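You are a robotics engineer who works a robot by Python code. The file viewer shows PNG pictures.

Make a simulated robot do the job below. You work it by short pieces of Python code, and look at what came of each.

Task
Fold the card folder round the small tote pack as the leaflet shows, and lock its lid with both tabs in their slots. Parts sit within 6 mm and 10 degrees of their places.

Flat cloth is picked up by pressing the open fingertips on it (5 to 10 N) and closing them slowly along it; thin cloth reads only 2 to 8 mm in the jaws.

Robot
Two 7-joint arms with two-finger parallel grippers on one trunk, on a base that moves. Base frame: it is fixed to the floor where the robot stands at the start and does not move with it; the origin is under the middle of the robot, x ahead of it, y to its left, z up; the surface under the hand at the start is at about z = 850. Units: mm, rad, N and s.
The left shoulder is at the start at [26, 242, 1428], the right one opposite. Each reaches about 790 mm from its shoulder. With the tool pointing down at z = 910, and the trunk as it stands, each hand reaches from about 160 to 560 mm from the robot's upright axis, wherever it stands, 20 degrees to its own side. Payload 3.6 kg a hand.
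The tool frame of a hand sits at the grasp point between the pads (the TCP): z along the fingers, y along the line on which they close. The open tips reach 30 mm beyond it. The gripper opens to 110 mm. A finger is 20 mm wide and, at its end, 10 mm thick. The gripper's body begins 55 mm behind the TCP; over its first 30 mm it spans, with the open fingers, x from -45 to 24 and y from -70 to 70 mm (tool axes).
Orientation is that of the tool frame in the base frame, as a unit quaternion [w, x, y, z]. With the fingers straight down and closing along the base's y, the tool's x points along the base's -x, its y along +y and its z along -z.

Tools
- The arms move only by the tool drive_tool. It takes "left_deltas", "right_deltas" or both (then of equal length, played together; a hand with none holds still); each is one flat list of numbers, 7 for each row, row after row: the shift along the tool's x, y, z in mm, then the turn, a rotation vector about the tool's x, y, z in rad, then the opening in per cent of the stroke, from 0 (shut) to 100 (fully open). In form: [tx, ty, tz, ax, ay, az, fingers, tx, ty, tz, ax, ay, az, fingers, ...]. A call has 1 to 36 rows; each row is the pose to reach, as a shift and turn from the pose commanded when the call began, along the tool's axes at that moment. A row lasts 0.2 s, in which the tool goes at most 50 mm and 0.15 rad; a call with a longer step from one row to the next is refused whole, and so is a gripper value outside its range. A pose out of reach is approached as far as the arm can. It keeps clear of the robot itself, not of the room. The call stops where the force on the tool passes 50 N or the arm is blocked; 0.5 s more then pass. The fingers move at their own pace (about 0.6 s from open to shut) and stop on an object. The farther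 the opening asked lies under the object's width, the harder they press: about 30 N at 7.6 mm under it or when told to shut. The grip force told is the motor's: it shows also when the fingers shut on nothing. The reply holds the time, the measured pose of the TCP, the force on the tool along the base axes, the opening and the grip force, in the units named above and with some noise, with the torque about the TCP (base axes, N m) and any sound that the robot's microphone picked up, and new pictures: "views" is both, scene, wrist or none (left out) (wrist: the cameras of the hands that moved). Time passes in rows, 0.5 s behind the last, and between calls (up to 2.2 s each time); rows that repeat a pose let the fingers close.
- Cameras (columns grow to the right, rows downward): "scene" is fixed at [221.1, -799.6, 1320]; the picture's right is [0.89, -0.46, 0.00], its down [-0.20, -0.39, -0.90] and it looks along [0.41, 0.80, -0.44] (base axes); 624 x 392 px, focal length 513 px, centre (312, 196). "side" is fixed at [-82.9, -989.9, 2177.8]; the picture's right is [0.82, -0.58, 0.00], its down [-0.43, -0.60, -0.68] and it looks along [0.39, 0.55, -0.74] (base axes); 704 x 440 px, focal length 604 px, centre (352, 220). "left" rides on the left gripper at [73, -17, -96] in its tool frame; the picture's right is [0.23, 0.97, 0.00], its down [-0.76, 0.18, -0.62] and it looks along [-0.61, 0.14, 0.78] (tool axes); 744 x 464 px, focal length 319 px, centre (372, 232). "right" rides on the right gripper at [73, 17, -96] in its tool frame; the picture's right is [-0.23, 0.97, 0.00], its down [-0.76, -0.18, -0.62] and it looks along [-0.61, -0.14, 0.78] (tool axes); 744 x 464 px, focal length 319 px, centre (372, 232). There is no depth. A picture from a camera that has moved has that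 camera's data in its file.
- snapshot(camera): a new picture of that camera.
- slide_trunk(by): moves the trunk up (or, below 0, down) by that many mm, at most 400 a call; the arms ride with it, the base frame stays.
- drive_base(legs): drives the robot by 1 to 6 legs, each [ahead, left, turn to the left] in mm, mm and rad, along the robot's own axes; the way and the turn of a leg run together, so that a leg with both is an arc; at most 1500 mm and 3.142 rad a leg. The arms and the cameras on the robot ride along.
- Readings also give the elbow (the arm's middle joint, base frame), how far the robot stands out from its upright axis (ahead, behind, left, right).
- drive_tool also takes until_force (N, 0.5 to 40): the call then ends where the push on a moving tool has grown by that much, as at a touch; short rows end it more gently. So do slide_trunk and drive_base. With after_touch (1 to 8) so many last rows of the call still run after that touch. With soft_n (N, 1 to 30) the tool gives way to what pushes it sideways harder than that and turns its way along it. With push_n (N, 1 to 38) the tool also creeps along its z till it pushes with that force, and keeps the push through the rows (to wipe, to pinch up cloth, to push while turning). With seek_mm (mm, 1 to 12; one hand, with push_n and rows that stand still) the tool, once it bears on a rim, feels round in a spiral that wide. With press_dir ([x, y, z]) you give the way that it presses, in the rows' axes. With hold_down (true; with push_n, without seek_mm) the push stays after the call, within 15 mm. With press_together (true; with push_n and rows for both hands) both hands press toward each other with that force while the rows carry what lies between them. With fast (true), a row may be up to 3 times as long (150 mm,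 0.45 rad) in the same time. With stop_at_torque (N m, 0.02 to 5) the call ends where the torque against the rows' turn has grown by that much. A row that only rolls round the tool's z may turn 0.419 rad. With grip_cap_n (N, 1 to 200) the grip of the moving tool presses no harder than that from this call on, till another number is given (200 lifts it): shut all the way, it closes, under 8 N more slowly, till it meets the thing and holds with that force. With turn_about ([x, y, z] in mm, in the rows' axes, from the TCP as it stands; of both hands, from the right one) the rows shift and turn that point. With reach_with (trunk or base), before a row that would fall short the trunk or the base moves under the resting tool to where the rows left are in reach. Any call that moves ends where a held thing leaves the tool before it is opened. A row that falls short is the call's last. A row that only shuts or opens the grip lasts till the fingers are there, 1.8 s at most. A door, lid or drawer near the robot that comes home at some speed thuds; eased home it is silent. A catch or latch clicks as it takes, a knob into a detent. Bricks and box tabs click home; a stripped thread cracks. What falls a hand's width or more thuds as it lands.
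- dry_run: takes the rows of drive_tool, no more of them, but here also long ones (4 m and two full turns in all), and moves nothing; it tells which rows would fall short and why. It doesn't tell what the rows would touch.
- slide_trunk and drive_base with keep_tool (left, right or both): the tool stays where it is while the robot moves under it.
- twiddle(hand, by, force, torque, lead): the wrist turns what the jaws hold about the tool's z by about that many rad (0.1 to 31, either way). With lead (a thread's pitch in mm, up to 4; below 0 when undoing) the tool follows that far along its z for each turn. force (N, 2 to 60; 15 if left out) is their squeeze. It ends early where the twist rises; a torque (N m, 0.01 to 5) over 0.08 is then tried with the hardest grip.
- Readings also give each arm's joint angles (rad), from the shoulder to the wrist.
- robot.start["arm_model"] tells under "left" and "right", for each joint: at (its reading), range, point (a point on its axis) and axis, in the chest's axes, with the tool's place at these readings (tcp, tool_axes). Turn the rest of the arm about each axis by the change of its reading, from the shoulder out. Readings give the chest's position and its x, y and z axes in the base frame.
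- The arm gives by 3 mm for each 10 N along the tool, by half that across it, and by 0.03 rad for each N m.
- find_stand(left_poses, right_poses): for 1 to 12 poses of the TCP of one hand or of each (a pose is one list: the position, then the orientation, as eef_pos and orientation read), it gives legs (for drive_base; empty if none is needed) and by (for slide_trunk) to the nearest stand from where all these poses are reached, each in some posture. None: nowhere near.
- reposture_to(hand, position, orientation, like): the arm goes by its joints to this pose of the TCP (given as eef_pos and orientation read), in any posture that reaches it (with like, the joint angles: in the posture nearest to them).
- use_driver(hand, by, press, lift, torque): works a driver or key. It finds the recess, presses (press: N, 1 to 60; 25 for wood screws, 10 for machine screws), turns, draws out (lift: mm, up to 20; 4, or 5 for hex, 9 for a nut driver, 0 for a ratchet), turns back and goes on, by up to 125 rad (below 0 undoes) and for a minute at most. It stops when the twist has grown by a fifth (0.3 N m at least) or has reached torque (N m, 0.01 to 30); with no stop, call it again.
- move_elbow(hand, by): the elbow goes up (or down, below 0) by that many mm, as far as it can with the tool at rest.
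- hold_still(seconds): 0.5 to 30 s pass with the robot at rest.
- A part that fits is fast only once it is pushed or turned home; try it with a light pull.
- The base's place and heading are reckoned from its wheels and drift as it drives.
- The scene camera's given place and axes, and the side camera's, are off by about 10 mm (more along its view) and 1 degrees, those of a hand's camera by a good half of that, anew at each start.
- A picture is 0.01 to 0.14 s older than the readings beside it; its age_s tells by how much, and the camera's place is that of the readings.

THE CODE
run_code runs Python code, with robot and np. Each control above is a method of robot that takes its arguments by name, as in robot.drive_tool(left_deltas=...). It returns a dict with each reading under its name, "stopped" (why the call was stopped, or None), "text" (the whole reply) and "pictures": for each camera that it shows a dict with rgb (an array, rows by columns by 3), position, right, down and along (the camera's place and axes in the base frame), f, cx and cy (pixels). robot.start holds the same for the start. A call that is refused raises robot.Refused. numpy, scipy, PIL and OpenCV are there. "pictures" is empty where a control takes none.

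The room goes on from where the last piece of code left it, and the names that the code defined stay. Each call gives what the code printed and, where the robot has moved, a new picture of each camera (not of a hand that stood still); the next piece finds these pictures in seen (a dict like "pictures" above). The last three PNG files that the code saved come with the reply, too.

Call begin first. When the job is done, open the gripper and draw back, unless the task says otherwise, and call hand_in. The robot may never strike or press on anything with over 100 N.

Request:
begin()

```text
The code runs in /workdir/runs/start0.
t: 0.0
left_eef_pos: [487.2, 143.9, 1167.2]
left_orientation: [0.0, -0.002, 1.0, 0.0]
left_wrist_force: [0.0, 0.0, -0.5]
left_wrist_torque: [-0.01, -0.04, 0.0]
left_grip_width: 110.0
left_finger_force: 0.1
left_joint angles: [1.148, 0.461, -1.138, 1.515, 1.934, -2.194, 1.702]
left_elbow: [293.4, 356.4, 1315.4]
right_eef_pos: [468.5, -193.9, 1154.3]
right_orientation: [0.0, -0.001, 1.0, 0.001]
right_wrist_force: [-0.7, -1.2, -0.8]
right_wrist_torque: [0.01, -0.01, 0.04]
right_grip_width: 110.1
right_finger_force: 0.1
right_joint angles: [1.557, 0.661, -1.792, 1.644, -2.084, 1.59, -2.623]
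right_elbow: [288.2, -413.0, 1414.4]
trunk travel left (down, up): [-542.0, 221.0]
robot x, y, heading: [-1.1, -4.7, -0.002]
stands out: [542.0, 272.0, 433.0, 482.0]
chest position: [7.2, -0.4, 1429.1]
chest axes: [[0.9999, 0.0, -0.0171], [0.0, 1.0, 0.0], [0.0171, 0.0, 0.9999]]
at 0 s; pictures: scene, right, left, side
```

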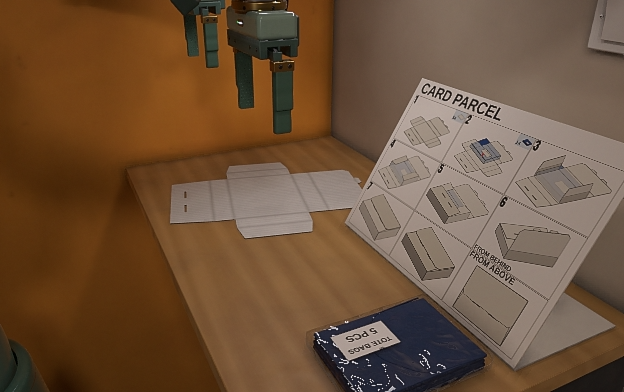

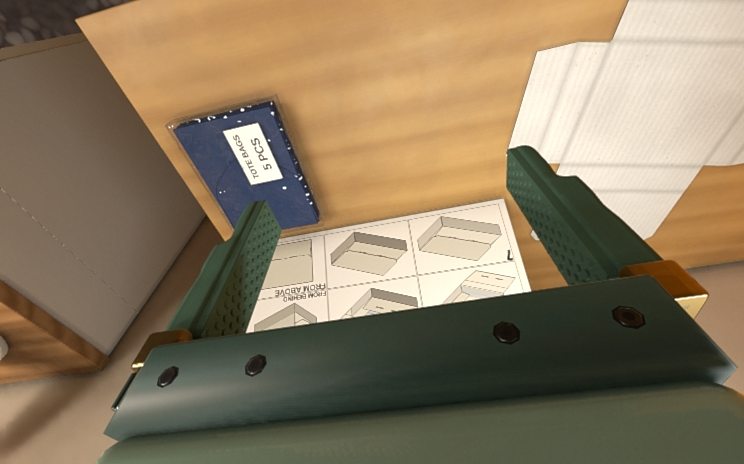

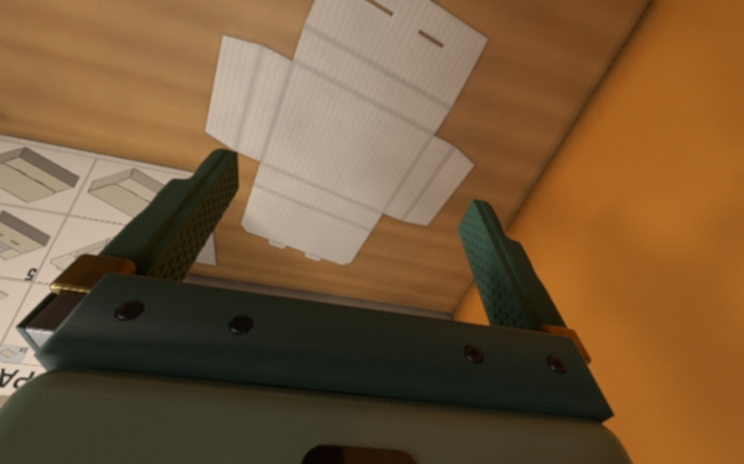

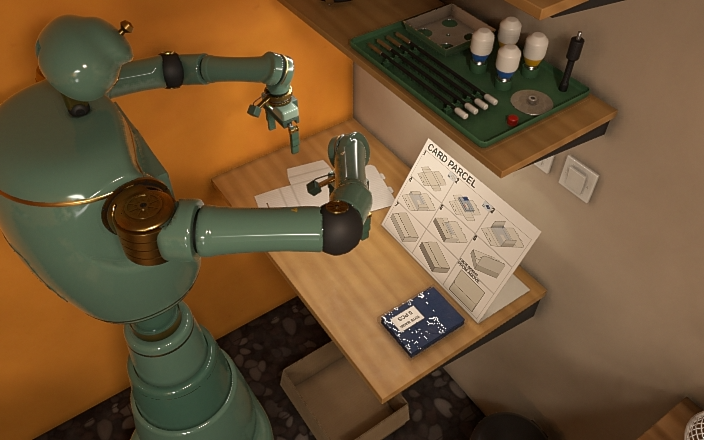

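```python
from PIL import Image
import cv2
print(robot.start.keys())
P=robot.start['pictures']
for k,v in P.items():
    print(k,{a:(b if a!='rgb' else b.shape) for a,b in v.items()})
def crop(img,box,s,name):
    im=Image.fromarray(img).crop(box)
    im=im.resize((int(im.width*s),int(im.height*s)),Image.LANCZOS); im.save(name)
crop(P['scene']['rgb'],(335,70,624,380),4,'a.png')
crop(P['scene']['rgb'],(150,140,380,260),5,'b.png')
print(robot.start['arm_model'])
```

```text
dict_keys(['stopped', 'text', 't', 'left_eef_pos', 'left_orientation', 'left_wrist_force', 'left_wrist_torque', 'left_grip_width', 'left_finger_force', 'left_joint angles', 'left_elbow', 'right_eef_pos', 'right_orientation', 'right_wrist_force', 'right_wrist_torque', 'right_grip_width', 'right_finger_force', 'right_joint angles', 'right_elbow', 'trunk travel left (down, up)', 'robot x, y, heading', 'stands out', 'chest position', 'chest axes', 'pictures', 'arm_model'])
scene {'position': array([ 221.1, -799.6, 1320. ]), 'right': array([ 0.8883, -0.4592,  0.    ]), 'down': array([-0.2033, -0.3932, -0.8967]), 'along': array([ 0.4118,  0.7966, -0.4426]), 'f': 513.0, 'cx': 312.0, 'cy': 196.0, 'age_s': 0.097, 'rgb': (392, 624, 3)}
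right {'position': array([ 396.5, -176.6, 1248.8]), 'right': array([2.283e-01, 9.736e-01, 4.000e-04]), 'down': array([ 0.7618, -0.1789,  0.6227]), 'along': array([ 0.6063, -0.1419, -0.7825]), 'f': 319.0, 'cx': 372.0, 'cy': 232.0, 'age_s': 0.092, 'rgb': (464, 744, 3)}
left {'position': array([ 414.5,  128.3, 1264.1]), 'right': array([-2.277e-01,  9.737e-01,  7.000e-04]), 'down': array([0.7629, 0.1779, 0.6216]), 'along': array([ 0.6051,  0.142 , -0.7833]), 'f': 319.0, 'cx': 372.0, 'cy': 232.0, 'age_s': 0.104, 'rgb': (464, 744, 3)}
side {'position': array([ -82.9, -989.9, 2177.8]), 'right': array([ 0.8156, -0.5787,  0.    ]), 'down': array([-0.4266, -0.6013, -0.6756]), 'along': array([ 0.3909,  0.551 , -0.7373]), 'f': 604.4, 'cx': 352.0, 'cy': 220.0, 'age_s': 0.118, 'rgb': (440, 704, 3)}
{'left': {'at': [1.14843, 0.46147, -1.13726, 1.51547, 1.93348, -2.19336, 1.70222], 'range': [[-1.15192, 2.96706], [-0.40143, 2.56563], [-2.56563, 2.56563], [0.03491, 2.51327], [-2.86234, 2.86234], [-2.86234, 2.86234], [-3.00197, 3.00197]], 'point': [[19.3, 173.7, 0.2], [19.3, 241.8, 0.2], [95.8, 283.4, -34.1], [289.9, 357.0, -107.8], [366.8, 298.7, -100.7], [481.3, 144.7, -62.1], [482.3, 144.7, -117.1]], 'axis': [[0.0, -1.0, 0.0], [0.4095, 0.0, 0.9123], [-0.8169, -0.4452, 0.3667], [-0.201, -0.3761, -0.9045], [-0.585, 0.7867, -0.1971], [-0.8669, 0.1128, 0.4855], [-0.017, 0.0002, 0.9999]], 'slides': [False, False, False, False, False, False, False], 'tcp': [484.6, 144.6, -252.0], 'tool_axes': [[-0.9999, -0.001, -0.017], [-0.001, 1.0, -0.0002], [0.017, -0.0002, -0.9999]]}, 'right': {'at': [1.55683, 0.66148, -1.79263, 1.6434, -2.08462, 1.58999, -2.62375], 'range': [[-1.15192, 2.96706], [-0.40143, 2.56563], [-2.56563, 2.56563], [0.03491, 2.51327], [-2.86234, 2.86234], [-2.86234, 2.86234], [-3.00197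, 3.00197]], 'point': [[19.3, -173.6, 0.3], [19.3, -241.7, 0.3], [93.2, -299.2, -0.7], [282.9, -410.9, -9.7], [356.6, -352.3, -31.4], [461.9, -193.2, -75.8], [462.8, -193.2, -130.8]], 'axis': [[0.0, -1.0, 0.0], [-0.0135, 0.0, -0.9999], [0.789, -0.6143, -0.0106], [0.1483, 0.1737, 0.9736], [0.5375, 0.8122, -0.2268], [-0.4203, 0.7523, -0.5074], [0.0169, -0.0001, -0.9999]], 'slides': [False, False, False, False, False, False, False], 'tcp': [465.1, -193.2, -265.8], 'tool_axes': [[-0.9999, -0.0002, -0.0169], [-0.0002, 1.0, -0.0001], [0.0169, -0.0001, -0.9999]]}}
at 0 s; pictures: a.png, b.png
```

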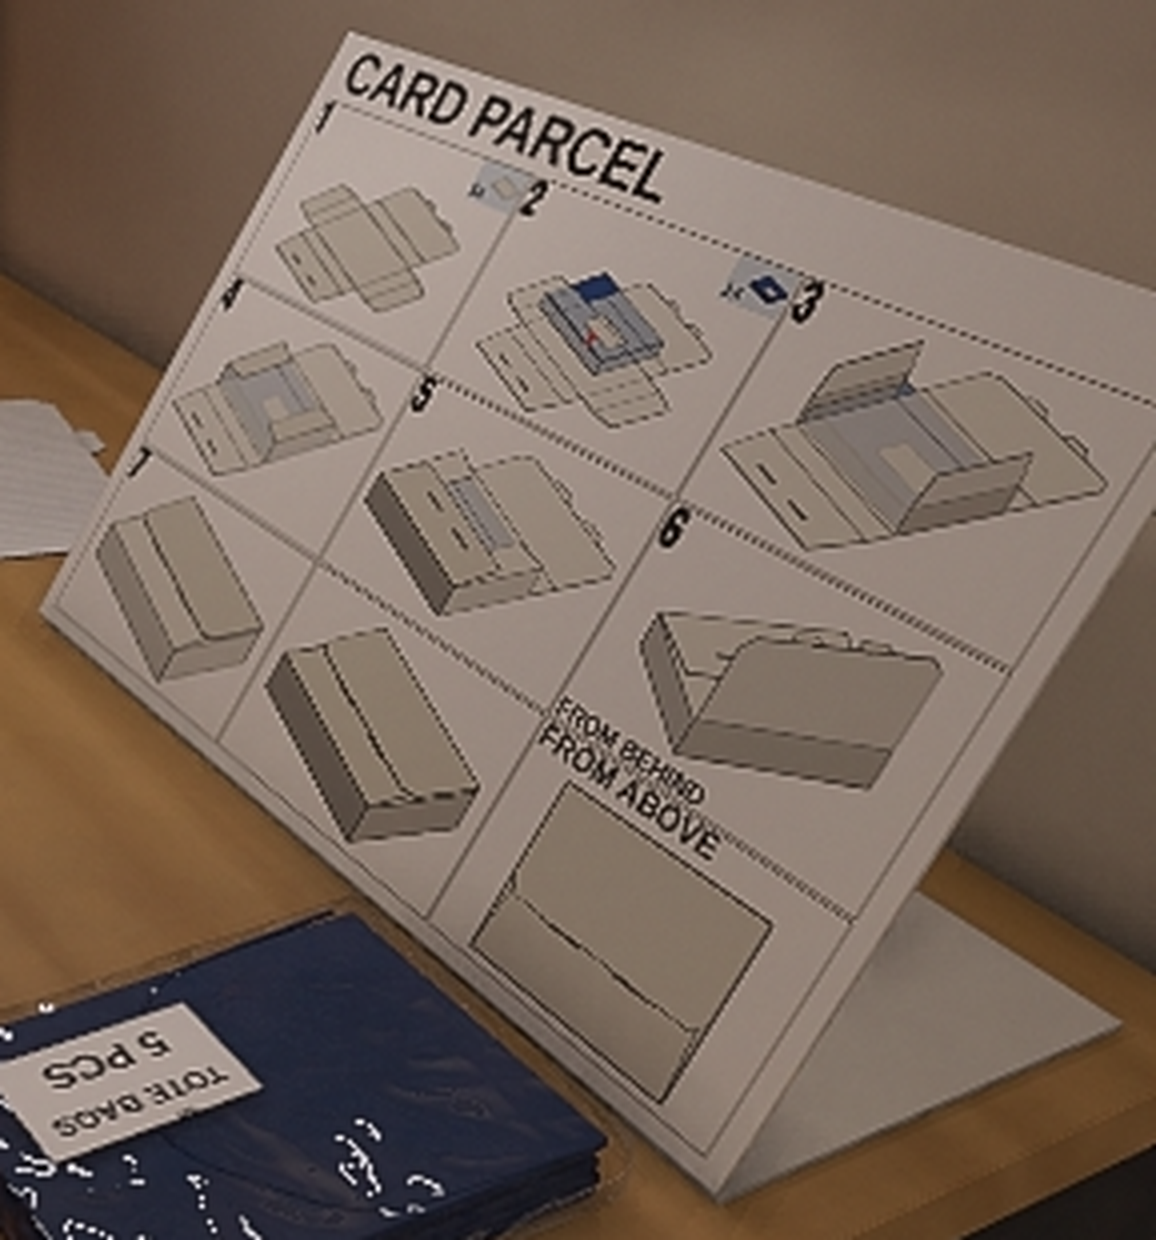

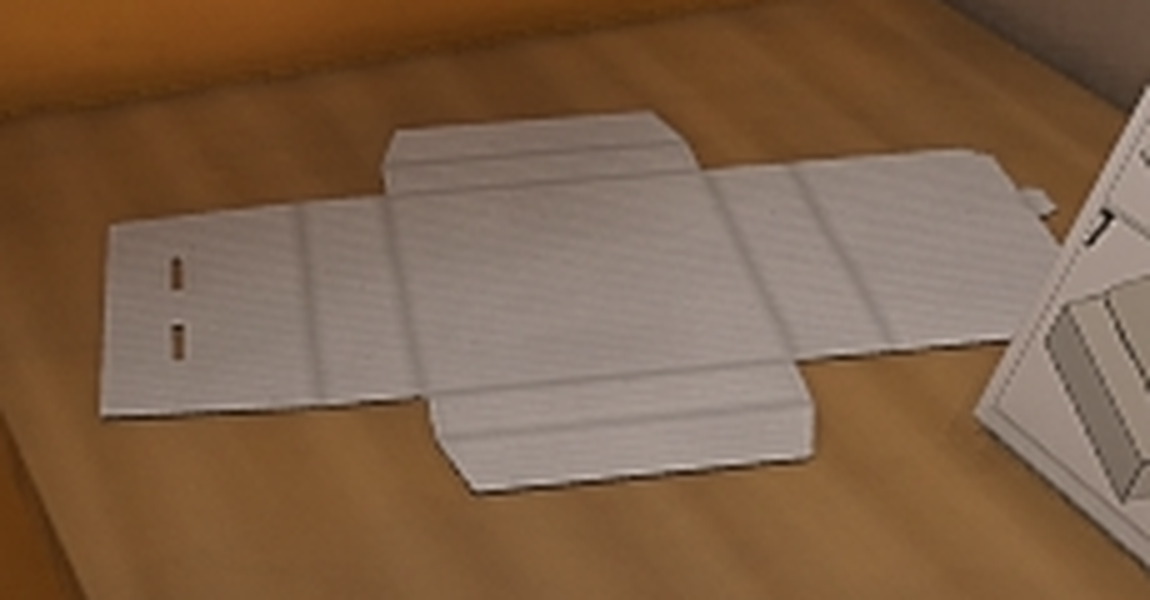

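```python
from scipy.spatial.transform import Rotation as Rot, Slerp
np.set_printoptions(precision=1,suppress=True,linewidth=150)
def ray(c,u,v):
    d=np.array(c['along'])+np.array(c['right'])*(u-c['cx'])/c['f']+np.array(c['down'])*(v-c['cy'])/c['f']
    return np.array(c['position'],float),d/np.linalg.norm(d)
def bp(c,u,v,z=850):
    o,d=ray(c,u,v); return o+d*(z-o[2])/d[2]
def proj(c,p):
    q=np.array(p,float)-np.array(c['position']); zz=q@np.array(c['along'])
    return np.stack([c['cx']+c['f']*(q@np.array(c['right']))/zz,c['cy']+c['f']*(q@np.array(c['down']))/zz],-1)
def tri(obs):
    A=np.zeros((3,3));b=np.zeros(3)
    for c,u,v in obs:
        o,d=ray(c,u,v);M=np.eye(3)-np.outer(d,d);A+=M;b+=M@o
    p=np.linalg.solve(A,b)
    return p,[np.round(proj(c,p)-[u,v],1) for c,u,v in obs]
def ortho(c,x0,x1,y0,y1,z=850,s=2.0,grid=50):
    # picture: up = +x, left = +y
    H=int((x1-x0)*s);W=int((y1-y0)*s)
    X=x1-(np.arange(H)+.5)/s;Y=y1-(np.arange(W)+.5)/s
    XX,YY=np.meshgrid(X,Y,indexing='ij')
    uv=proj(c,np.stack([XX,YY,np.full_like(XX,z)],-1)).astype(np.float32)
    im=cv2.remap(c['rgb'],uv[...,0]-.5,uv[...,1]-.5,cv2.INTER_CUBIC)
    im=np.ascontiguousarray(im)
    if grid:
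        ov=im.copy()
        for x in range(int(np.ceil(x0/grid)*grid),int(x1)+1,grid):
            r=int((x1-x)*s);cv2.line(ov,(0,r),(W,r),(0,255,255),1);cv2.putText(im,str(x),(2,r-2),0,0.4,(0,255,0),1);cv2.putText(ov,str(x),(2,r-2),0,0.4,(0,255,0),1)
        for y in range(int(np.ceil(y0/grid)*grid),int(y1)+1,grid):
            r=int((y1-y)*s);cv2.line(ov,(r,0),(r,H),(0,255,255),1);cv2.putText(im,str(y),(r+2,12),0,0.4,(0,255,0),1);cv2.putText(ov,str(y),(r+2,12),0,0.4,(0,255,0),1)
        im=cv2.addWeighted(im,.7,ov,.3,0)
    return im
def save(im,n): Image.fromarray(im).save(n)
save(ortho(P['scene'],200,850,-500,450,s=1.2),'a.png')
save(ortho(P['left'],200,850,-500,450,s=1.2),'b.png')
save(ortho(P['right'],200,850,-500,450,s=1.2),'c.png')
```

```text
at 0 s; pictures: a.png, b.png, c.png
```

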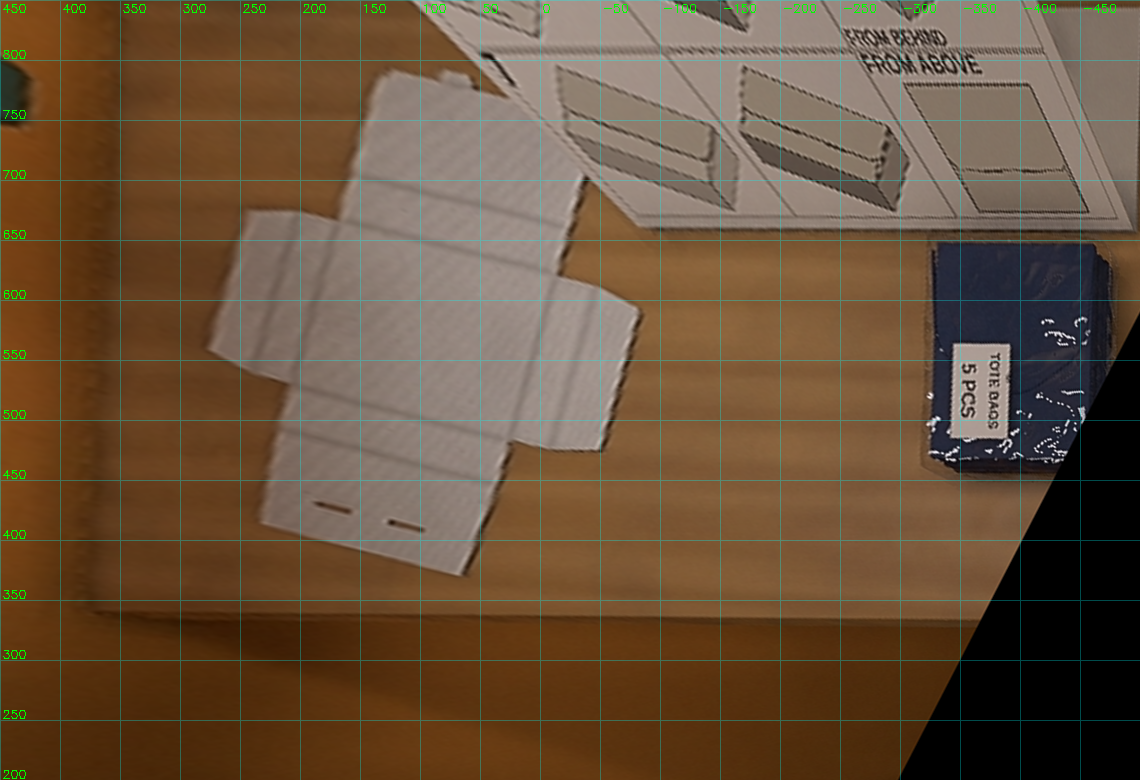

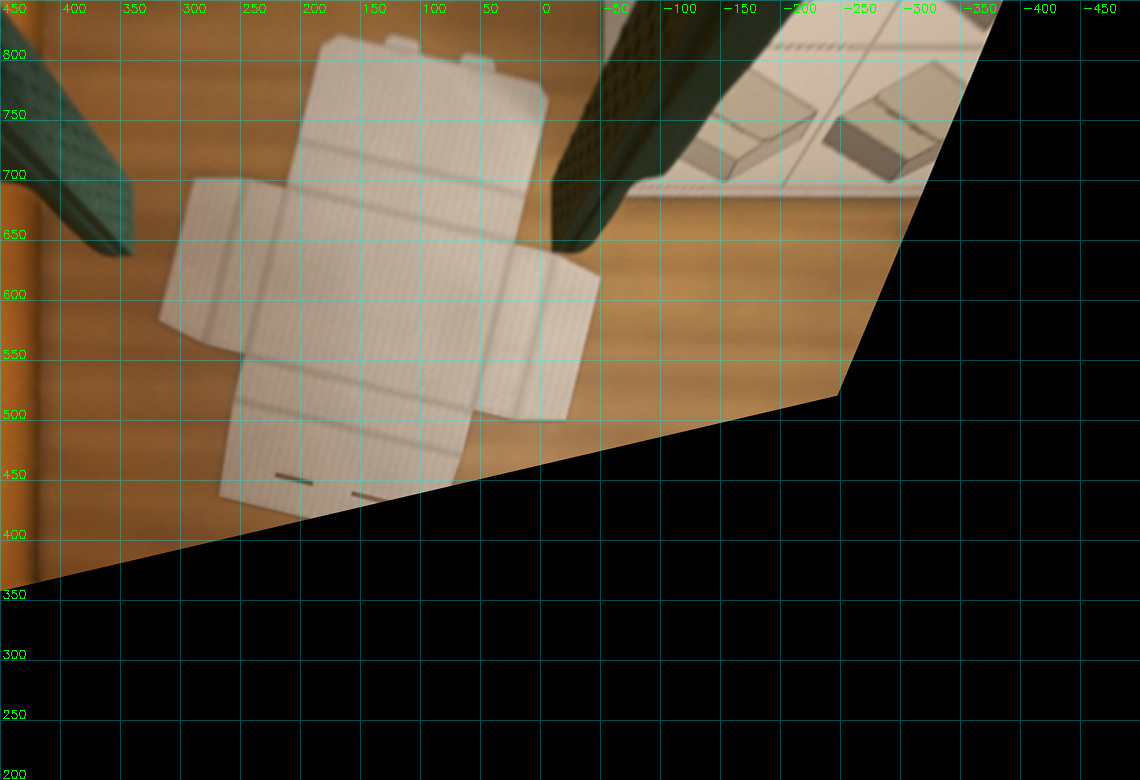

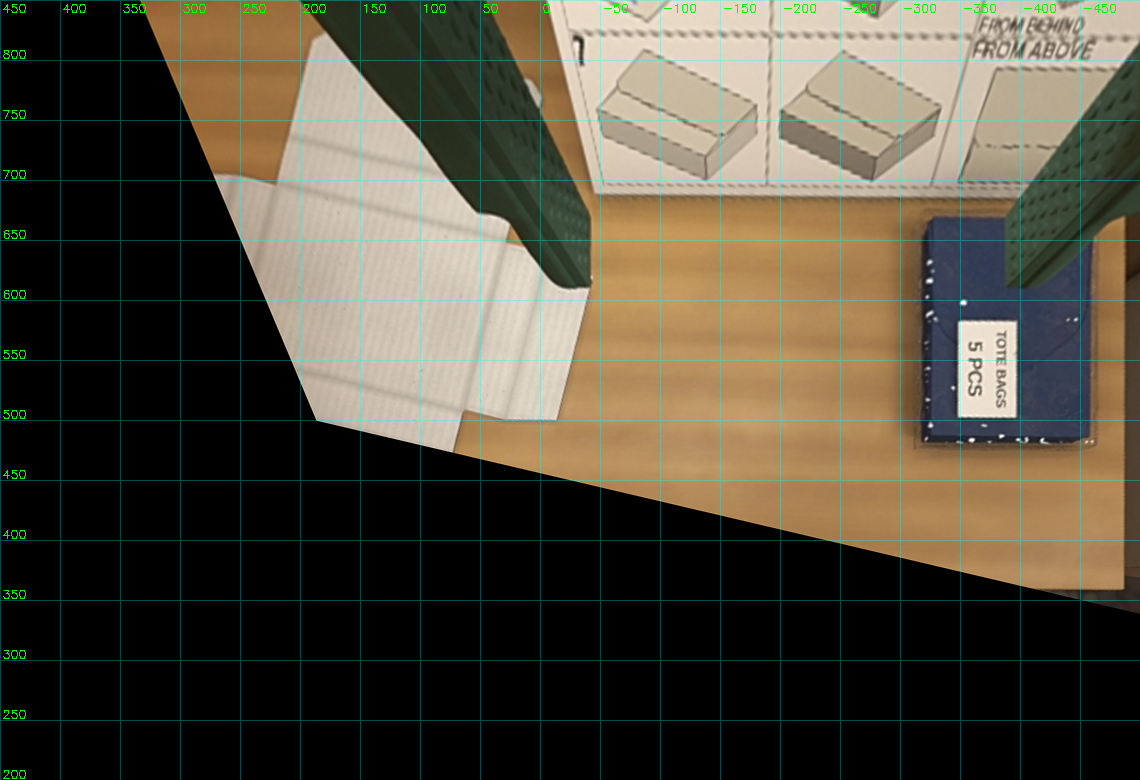

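```python
S=P['side'];C=P['scene']
crop(S['rgb'],(180,0,704,440),2.4,'a.png')
print('wall foot',bp(S,298,298,0),bp(S,130,391,0))
print('table corners',bp(S,213,177),bp(S,383,402),bp(S,546,291),bp(S,354,117))
print('scene table corners',bp(C,126,167),bp(C,333,135))
for z in (1300,1350,1400,1450): print(z,'shelf',bp(S,503,167,z),bp(S,616,110,z),bp(S,280,0,z))
print('box',[bp(S,u,v,150) for u,v in [(281,372),(331,342),(408,405)]])
print('leaflet top',tri([(C,422,78),(S,429,138)]))
print('leaflet bl',tri([(C,345,222),(S,381,228)]))
print('leaflet br',tri([(C,515,370),(S,479,323)]))
print(bp(P['left'],455,315),bp(P['left'],650,5))
```

```text
wall foot [611.7 397.1   0. ] [-151.8  402.1    0. ]
table corners [367.3 410.4 850. ] [ 346.6 -509.7  850. ] [ 896.8 -510.9  850. ] [912.3 400.6 850. ]
scene table corners [342.5 382.1 850. ] [881.9 353.9 850. ]
1300 shelf [ 735.4 -395.5 1300. ] [1095.6 -407.4 1300. ] [ 719.2  508.5 1300. ]
1350 shelf [ 688.8 -429.4 1350. ] [1028.5 -440.6 1350. ] [ 673.5  423.2 1350. ]
1400 shelf [ 642.2 -463.2 1400. ] [ 961.3 -473.8 1400. ] [ 627.8  337.8 1400. ]
1450 shelf [ 595.5 -497.1 1450. ] [ 894.2 -507.  1450. ] [ 582.2  252.5 1450. ]
box [array([336.9,  55.6, 150. ]), array([558.7,  53.9, 150. ]), array([ 638.6, -316.9,  150. ])]
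leaflet top (array([ 840.5,  -51.9, 1095.8]), [array([ 1.7, -0.2]), array([-1.1,  0.1])])
leaflet bl (array([674.6, -66. , 840.8]), [array([ 1.4, -0.4]), array([-0.9,  0.3])])
leaflet br (array([ 714.6, -457.4,  789.3]), [array([-0., -0.]), array([-0.,  0.])])
[910.5 422.6 850. ] [368.5 420.3 850. ]
at 0 s; pictures: a.png
```

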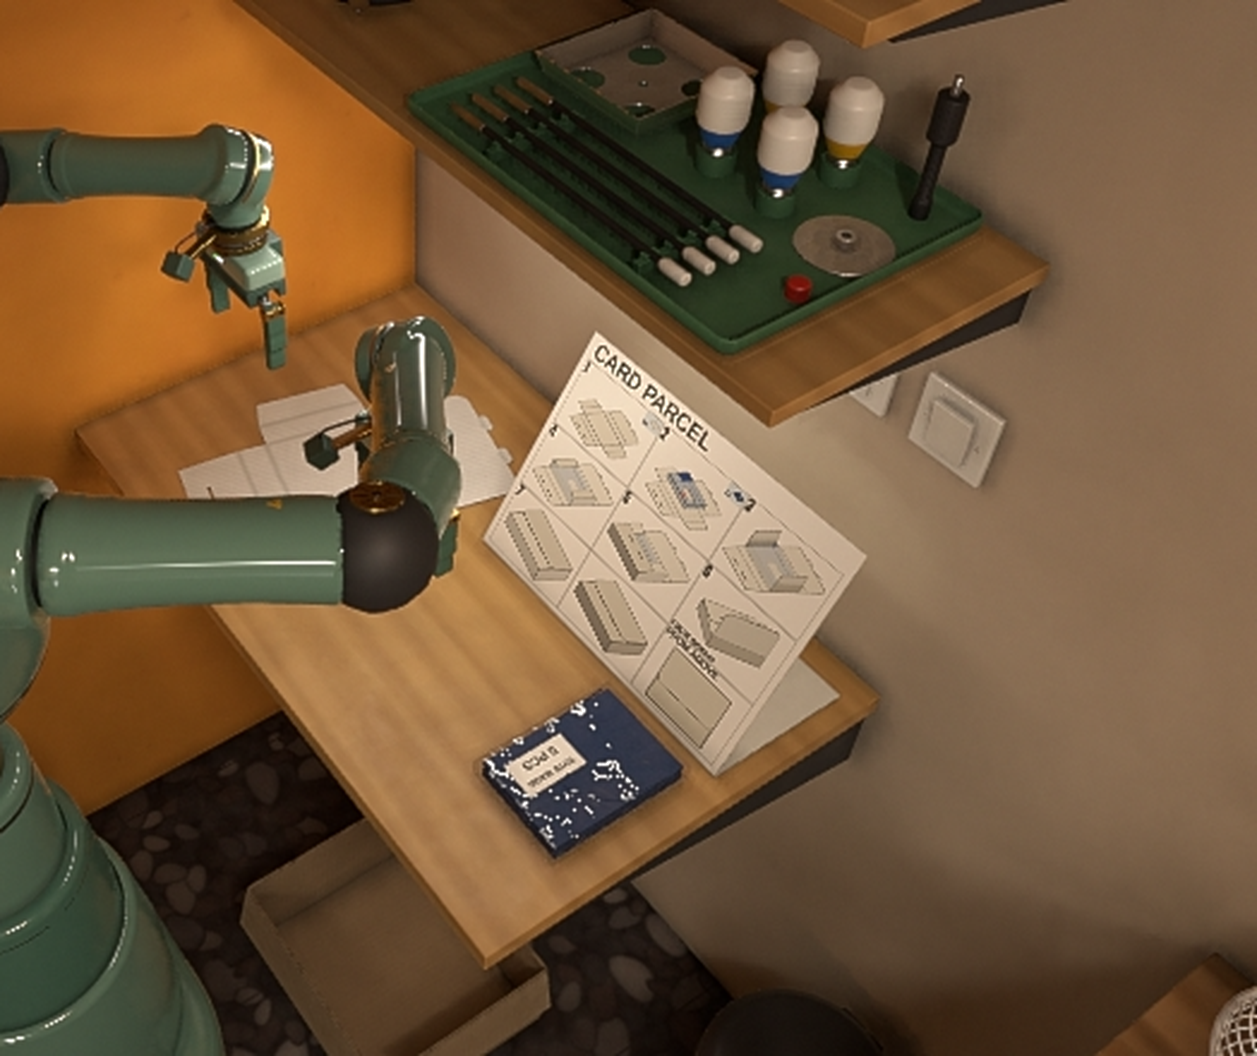

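```python
def Rq(q): return Rot.from_quat([q[1],q[2],q[3],q[0]])
def qR(R):
    q=R.as_quat(); return [float(q[3]),float(q[0]),float(q[1]),float(q[2])]
last=dict(robot.start)
cmd={}; grip={'left':100.,'right':100.}
def meas(h,r=None):
    r=r or last
    return np.array(r[h+'_eef_pos'],float),Rq(r[h+'_orientation'])
def sync(h=None):
    for k in ([h] if h else ['left','right']): cmd[k]=meas(k)
sync()
R0=Rot.from_matrix(np.array([[-1,0,0],[0,1,0],[0,0,-1.]]))
def ori(yaw=0,pitch=0,roll=0,spin=0):
    # spin about tool axis (world z) first; pitch>0: fingers point to +x ; roll>0: fingers point to +y ; then yaw about world z (deg)
    return Rot.from_euler('z',yaw,degrees=True)*Rot.from_euler('x',roll,degrees=True)*Rot.from_euler('y',-pitch,degrees=True)*Rot.from_euler('z',spin,degrees=True)*R0
def rep(r=None,hs=('left','right')):
    r=r or last
    print('t',r['t'],'stopped:',r['stopped'],'stands',r.get('stands out'))
    for h in hs:
        print(' ',h,'p',np.array(r[h+'_eef_pos']),'F',np.array(r[h+'_wrist_force']),'T',r[h+'_wrist_torque'],'w',r[h+'_grip_width'],r[h+'_finger_force'],'elb',np.array(r[h+'_elbow']),'j',np.round(r[h+'_joint angles'],2).tolist())
    for l in r['text'].split('\n'):
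        if any(w in l.lower() for w in ('sound','click','thud','short','heard','micro')): print('  !!',l)
def dense(h,wps,step,astep):
    p,R=cmd[h]; g=grip[h]; out=[]
    for w in wps:
        p1=np.array(w[0],float) if w[0] is not None else p
        R1=w[1] if len(w)>1 and w[1] is not None else R
        g1=w[2] if len(w)>2 and w[2] is not None else g
        rv=(R.inv()*R1).as_rotvec()
        n=max(1,int(np.ceil(np.linalg.norm(p1-p)/step-1e-6)),int(np.ceil(np.linalg.norm(rv)/astep-1e-6)))
        for i in range(1,n+1):
            out.append((p+(p1-p)*i/n,R*Rot.from_rotvec(rv*i/n),g1))
        p,R,g=p1,R1,g1
    return out
def torows(h,path):
    p0,Rr=cmd[h]; rows=[]
    for p,R,g in path:
        rows+=list(Rr.inv().apply(p-p0))+list((Rr.inv()*R).as_rotvec())+[g]
    return [float(x) for x in rows]
def play(paths,quiet=False,**kw):
    global last
    n=max(len(v) for v in paths.values())
    for h in paths: paths[h]=paths[h]+[paths[h][-1]]*(n-len(paths[h]))
    for i in range(0,n,36):
        a={h+'_deltas':torows(h,v[i:i+36]) for h,v in paths.items()}
        r=robot.drive_tool(**a,**kw); last=r
        bad=False
        for h,v in paths.items():
            p,R,g=v[i:i+36][-1]; grip[h]=g
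            pm,Rm=meas(h)
            if r['stopped'] or np.linalg.norm(pm-p)>12 or (Rm.inv()*R).magnitude()>0.1 or 'push_n' in kw or 'soft_n' in kw:
                cmd[h]=(pm,Rm); bad=True
                if not quiet: print('resync',h,'miss',p-pm,round((Rm.inv()*R).magnitude(),3))
            else: cmd[h]=(p,R)
        if bad and i+36<n: print('aborted rest'); break
    if not quiet: rep(r,tuple(paths))
    return r
def go(h,wps,step=35,astep=0.12,**kw):
    return play({h:dense(h,wps,step,astep)},**kw)
def resamp(path,n,h):
    pts=[(cmd[h][0],cmd[h][1],grip[h])]+path; m=len(path); out=[]
    for i in range(1,n+1):
        t=i*m/n; k=min(int(t),m-1); f=t-k
        a,b=pts[k],pts[k+1]
        out.append((a[0]+(b[0]-a[0])*f,a[1]*Rot.from_rotvec((a[1].inv()*b[1]).as_rotvec()*f),b[2]))
    return out
def go2(L,Rr,step=35,astep=0.12,**kw):
    a=dense('left',L,step,astep);b=dense('right',Rr,step,astep);n=max(len(a),len(b))
    return play({'left':resamp(a,n,'left'),'right':resamp(b,n,'right')},**kw)
def dry(h,wps):
    path=dense(h,wps,1e9,1.5)
    r=robot.dry_run(**{h+'_deltas':torows(h,path)}); print(r['text']); return r
def snap(c):
    return robot.snapshot(camera=c)['pictures'][c]
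dry('right',[([480,-250,1200],ori(pitch=35))])
```

```text
every row is in reach
at 0 s; pictures: scene, side
```

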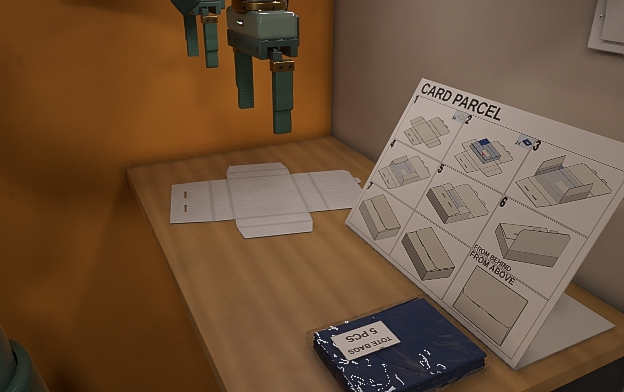

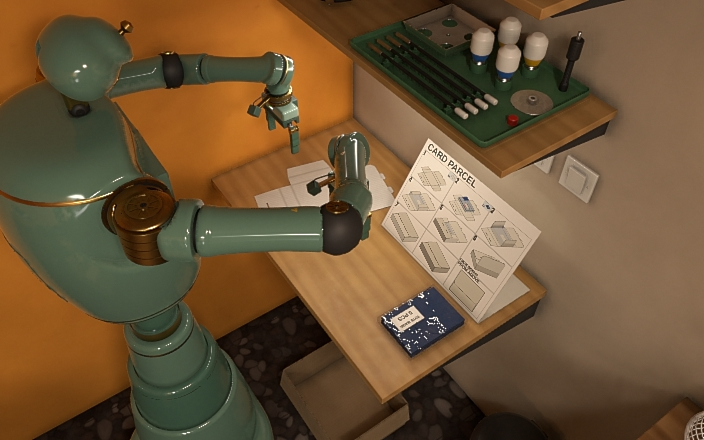

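```python
last=robot.drive_base(legs=[[0,-130,0]]); sync(); rep(); print(last['robot x, y, heading'])
go('right',[([560,-290,1120],ori(pitch=35))])
c=snap('right'); L1=c
im=Image.fromarray(c['rgb']).rotate(180); im=im.resize((1488,928),Image.LANCZOS); im.save('a.png')
```

```text
t 2.1 stopped: None stands [542.0, 272.0, 434.0, 481.0]
  left p [ 487.    17.9 1167.3] F [0.4 0.4 1. ] T [-0.02, 0.02, -0.01] w 110.0 0.1 elb [ 293.9  228.1 1317.5] j [1.15, 0.46, -1.14, 1.52, 1.93, -2.19, 1.7]
  right p [ 468.4 -320.7 1156.2] F [ 1.1 -0.8  0.6] T [-0.02, 0.04, 0.0] w 110.1 0.1 elb [ 286.  -539.2 1415.1] j [1.56, 0.66, -1.79, 1.64, -2.08, 1.59, -2.62]
[-2.3, -131.4, -0.001]
t 3.8 stopped: None stands [586.0, 272.0, 433.0, 459.0]
  right p [ 560.4 -290.7 1118.3] F [0.  0.  0.6] T [-0.03, -0.02, -0.02] w 110.1 0.1 elb [ 296.8 -513.5 1368.9] j [1.4, 0.58, -1.8, 1.61, -2.71, 1.21, -2.12]
at 4 s; pictures: scene, right, left, side, a.png
```

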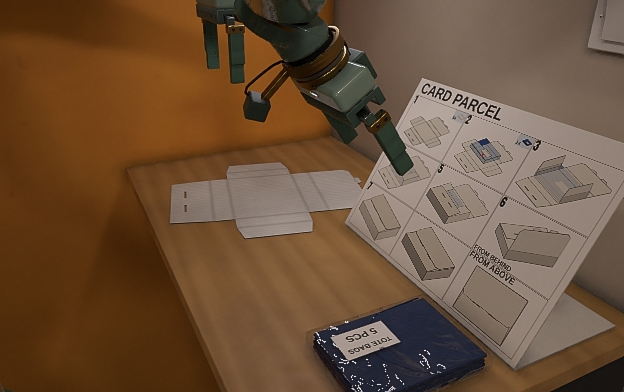

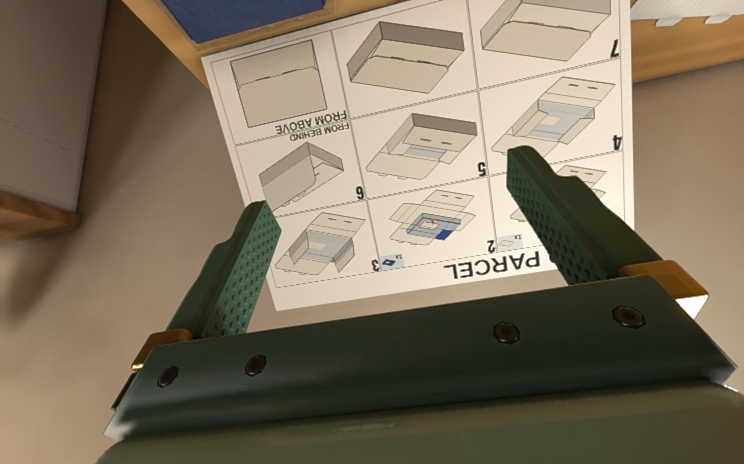

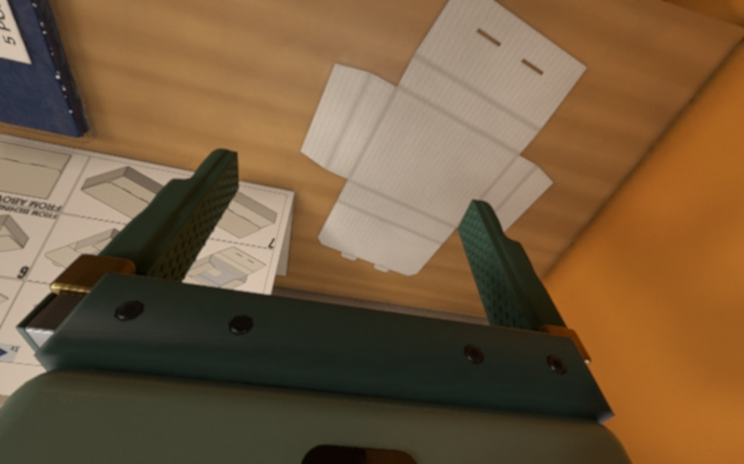

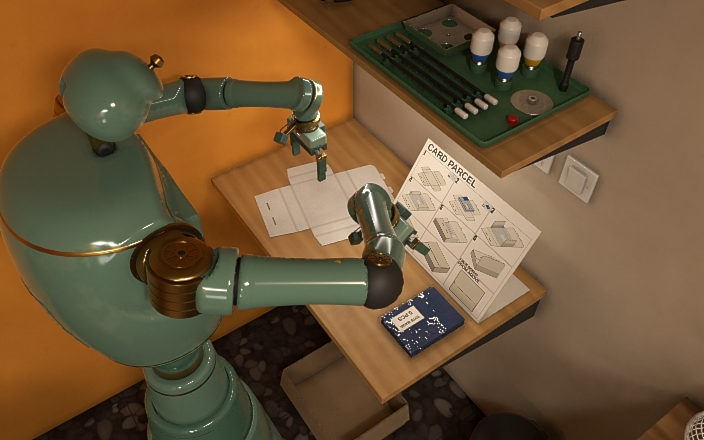

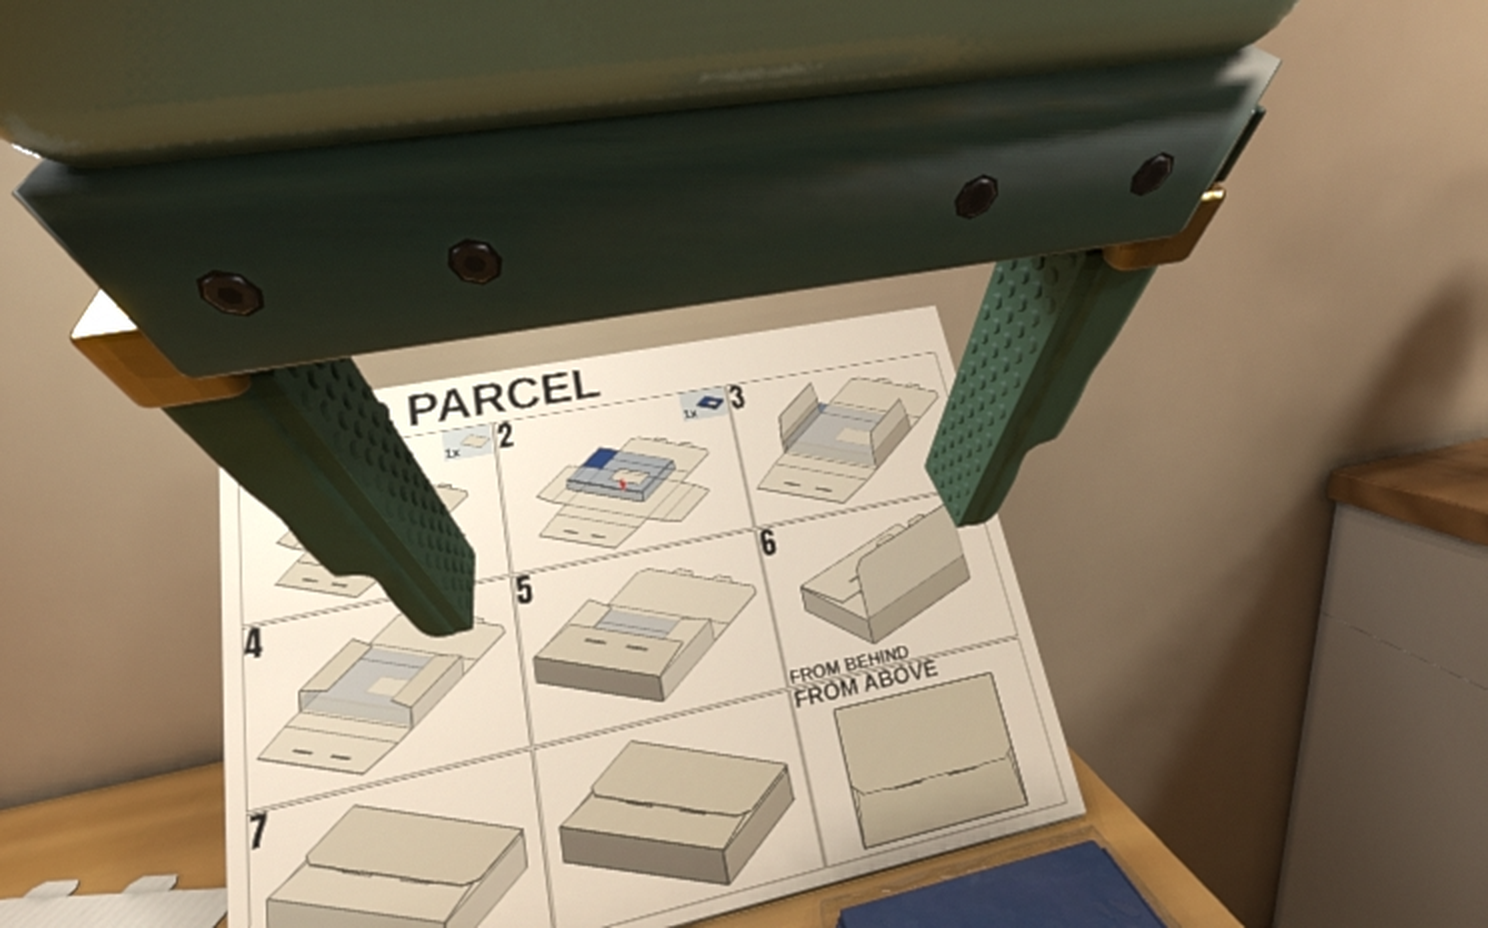

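```python
def leaf(c,u0,u1,s0,s1,sc=4):
    # rectify onto the leaflet plane: y from u0 down to u1, s = height along the sheet
    W=int((u0-u1)*sc);H=int((s1-s0)*sc)
    Y=u0-(np.arange(W)+.5)/sc; Ss=s1-(np.arange(H)+.5)/sc
    SS,YY=np.meshgrid(Ss,Y,indexing='ij')
    uv=proj(c,np.stack([686+SS*0.53,YY,850+SS*0.848],-1)).astype(np.float32)
    return cv2.remap(c['rgb'],uv[...,0]-.5,uv[...,1]-.5,cv2.INTER_CUBIC)
go('right',[([680,-405,1035],ori(pitch=40))])
c=snap('right'); save(leaf(c,-320,-500,0,280,4),'a.png')
go('right',[([715,-275,1085],ori(pitch=40))])
c=snap('right'); save(leaf(c,-180,-360,90,290,5),'b.png')
go('right',[([630,-230,990],ori(pitch=35))])
c=snap('right'); save(leaf(c,-50,-350,0,200,4),'c.png')
```

```text
t 5.5 stopped: None stands [705.0, 272.0, 433.0, 392.0]
  right p [ 678.4 -404.9 1033.4] F [-0.6 -0.8  0.8] T [0.01, 0.02, 0.01] w 110.1 0.1 elb [ 300.7 -458.4 1309.9] j [1.18, 0.38, -1.68, 0.66, -2.19, 0.56, -2.64]
resync right miss [6.2 9.1 6.9] 0.002
t 7.1 stopped: None stands [737.0, 272.0, 432.0, 299.0]
  right p [ 708.8 -284.1 1078.1] F [-1.1  0.   0.1] T [0.0, -0.01, 0.0] w 110.1 0.1 elb [ 317.3 -317.  1321.7] j [1.24, -0.07, -1.59, 0.14, -2.08, 0.65, -2.89]
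  !! right hand out of reach, approached as far as the arm can: row 5 (row 5: the arm is stretched; short by 11.0 mm and 0.0 rad)
t 9.2 stopped: None stands [656.0, 272.0, 433.0, 309.0]
  right p [ 630.3 -229.4  989.8] F [0.  0.1 0. ] T [0.02, 0.01, -0.02] w 110.1 0.0 elb [ 306.2 -363.1 1288.6] j [1.15, 0.07, -1.82, 0.66, -2.48, 0.76, -2.23]
at 9 s; pictures: scene, right, side, a.png, b.png, c.png
```

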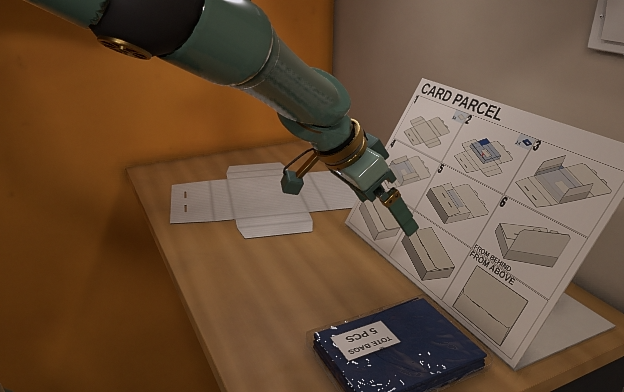

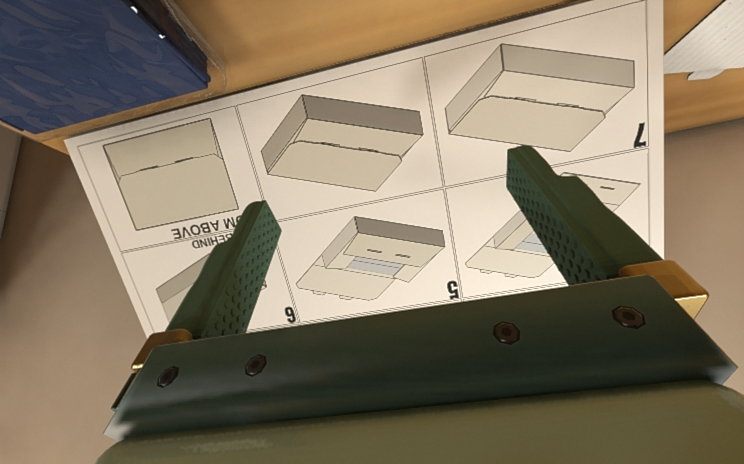

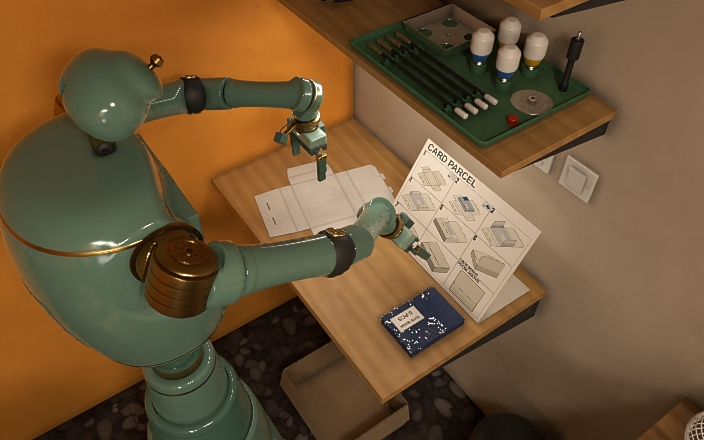

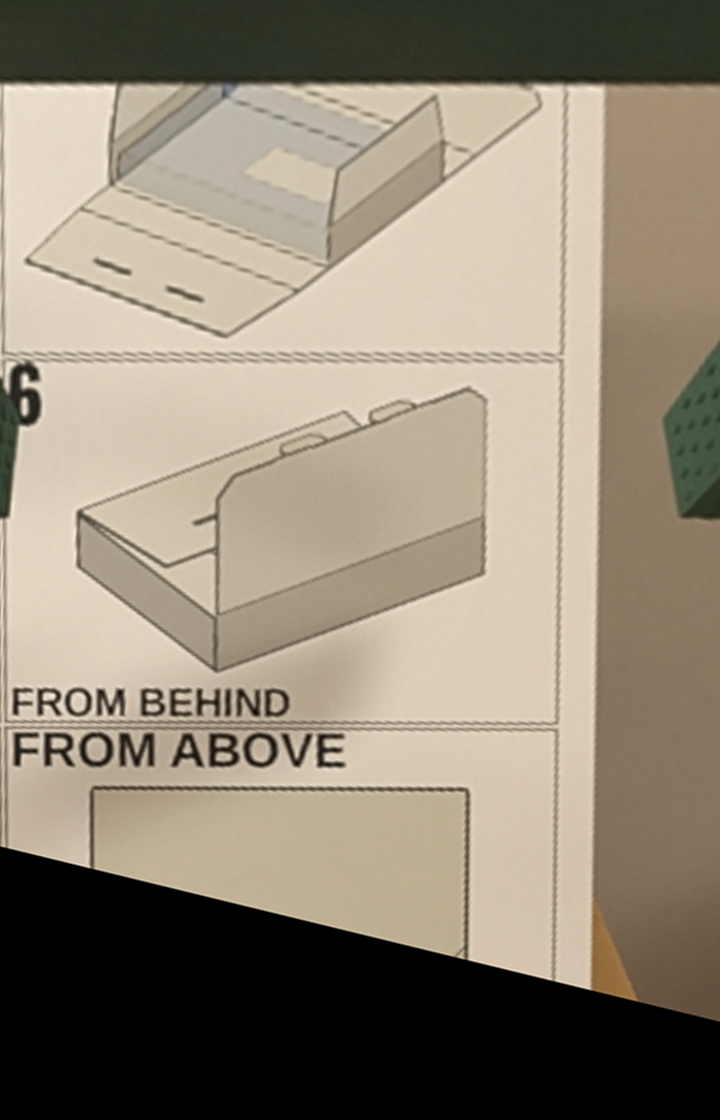

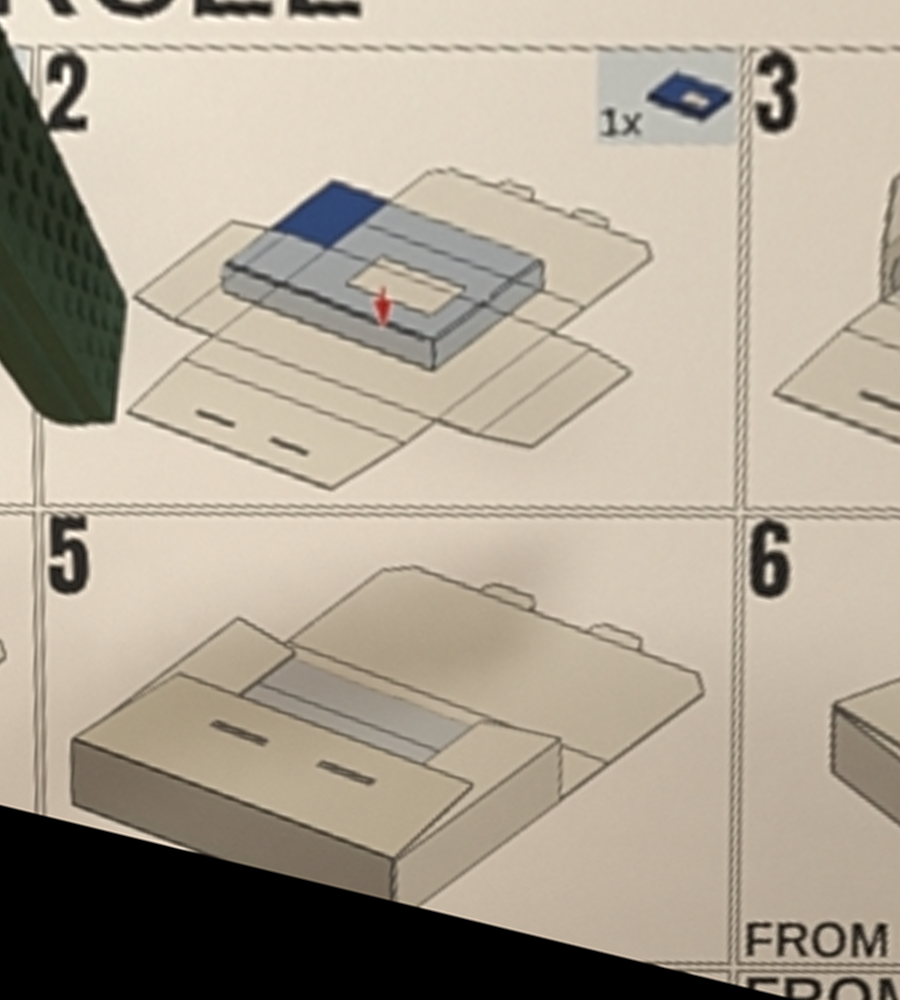

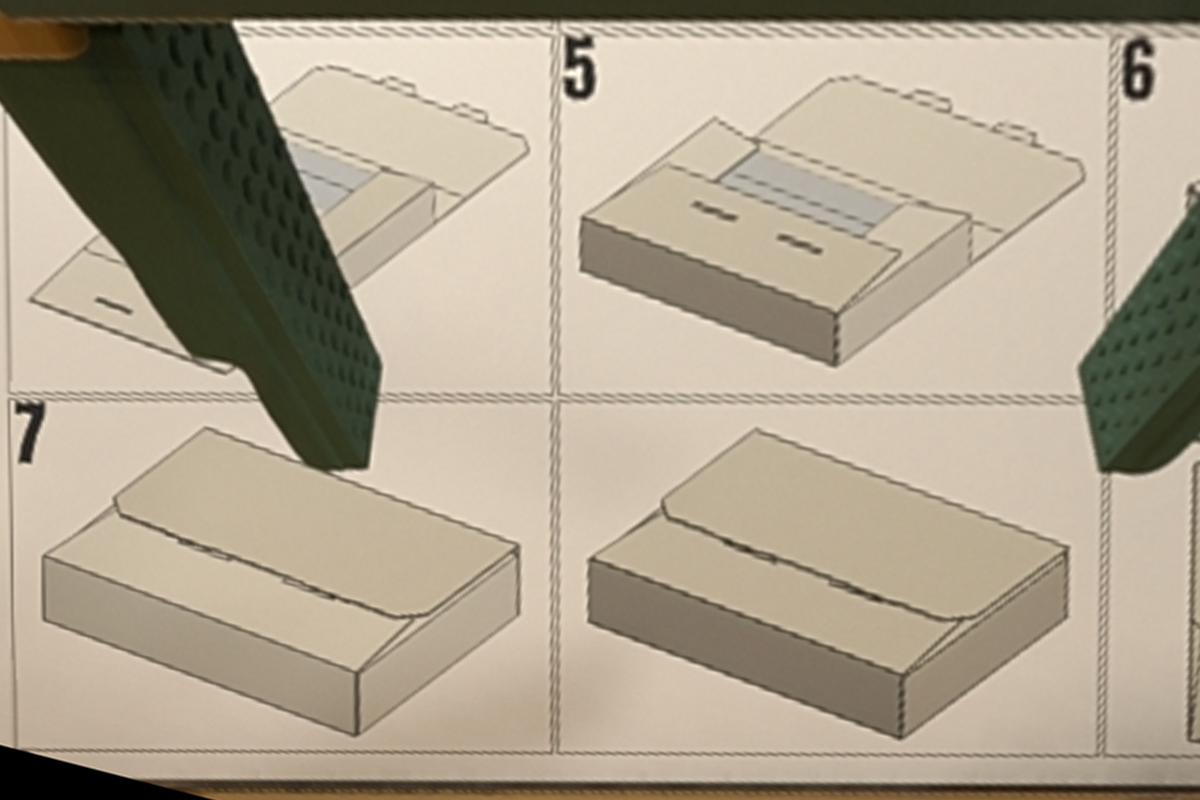

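```python
go('right',[([480,-330,1060],ori(pitch=0))])
last=robot.slide_trunk(by=-200,keep_tool='both'); sync(); rep(); print(last['chest position'],last['chest axes'],last['trunk travel left (down, up)'])
go('right',[([490,-390,1000],ori(pitch=0))])
c=snap('right'); K1=c; save(ortho(c,430,700,-480,-280,z=878,s=4,grid=20),'a.png')
```

```text
t 10.9 stopped: None stands [542.0, 272.0, 432.0, 465.0]
  right p [ 480.8 -328.5 1061.2] F [ 0.1 -0.2 -0.7] T [0.03, 0.02, -0.01] w 110.1 0.1 elb [ 295.2 -519.  1375.9] j [1.43, 0.58, -1.91, 1.44, -2.03, 1.33, -2.6]
t 14.5 stopped: None stands [545.0, 272.0, 448.0, 500.0]
  left p [ 486.    17.2 1168.5] F [ 0.   0.3 -0.6] T [0.01, -0.02, 0.0] w 110.0 0.1 elb [ 338.7  248.6 1265.6] j [1.78, 0.53, -1.29, 1.62, 2.61, -2.43, 2.05]
  right p [ 481.2 -329.3 1061.9] F [-0.1 -0.2  0. ] T [-0.02, 0.01, -0.01] w 110.1 0.1 elb [ 302.6 -557.8 1283.9] j [1.94, 0.73, -1.84, 1.78, -1.93, 1.73, -2.66]
[39.5, -127.6, 1230.1] [[0.9938, 0.0025, -0.1116], [-0.0025, 1.0, 0.0], [0.1116, 0.0003, 0.9938]] [-342.0, 421.0]
t 15.5 stopped: None stands [546.0, 272.0, 447.0, 533.0]
  right p [ 488.7 -391.   999.3] F [ 0.1 -0.7  0.2] T [-0.02, -0.02, 0.02] w 110.1 0.1 elb [ 283.7 -586.6 1252.9] j [1.84, 0.86, -1.9, 1.75, -1.98, 1.6, -2.75]
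at 15 s; pictures: scene, right, side, a.png
```

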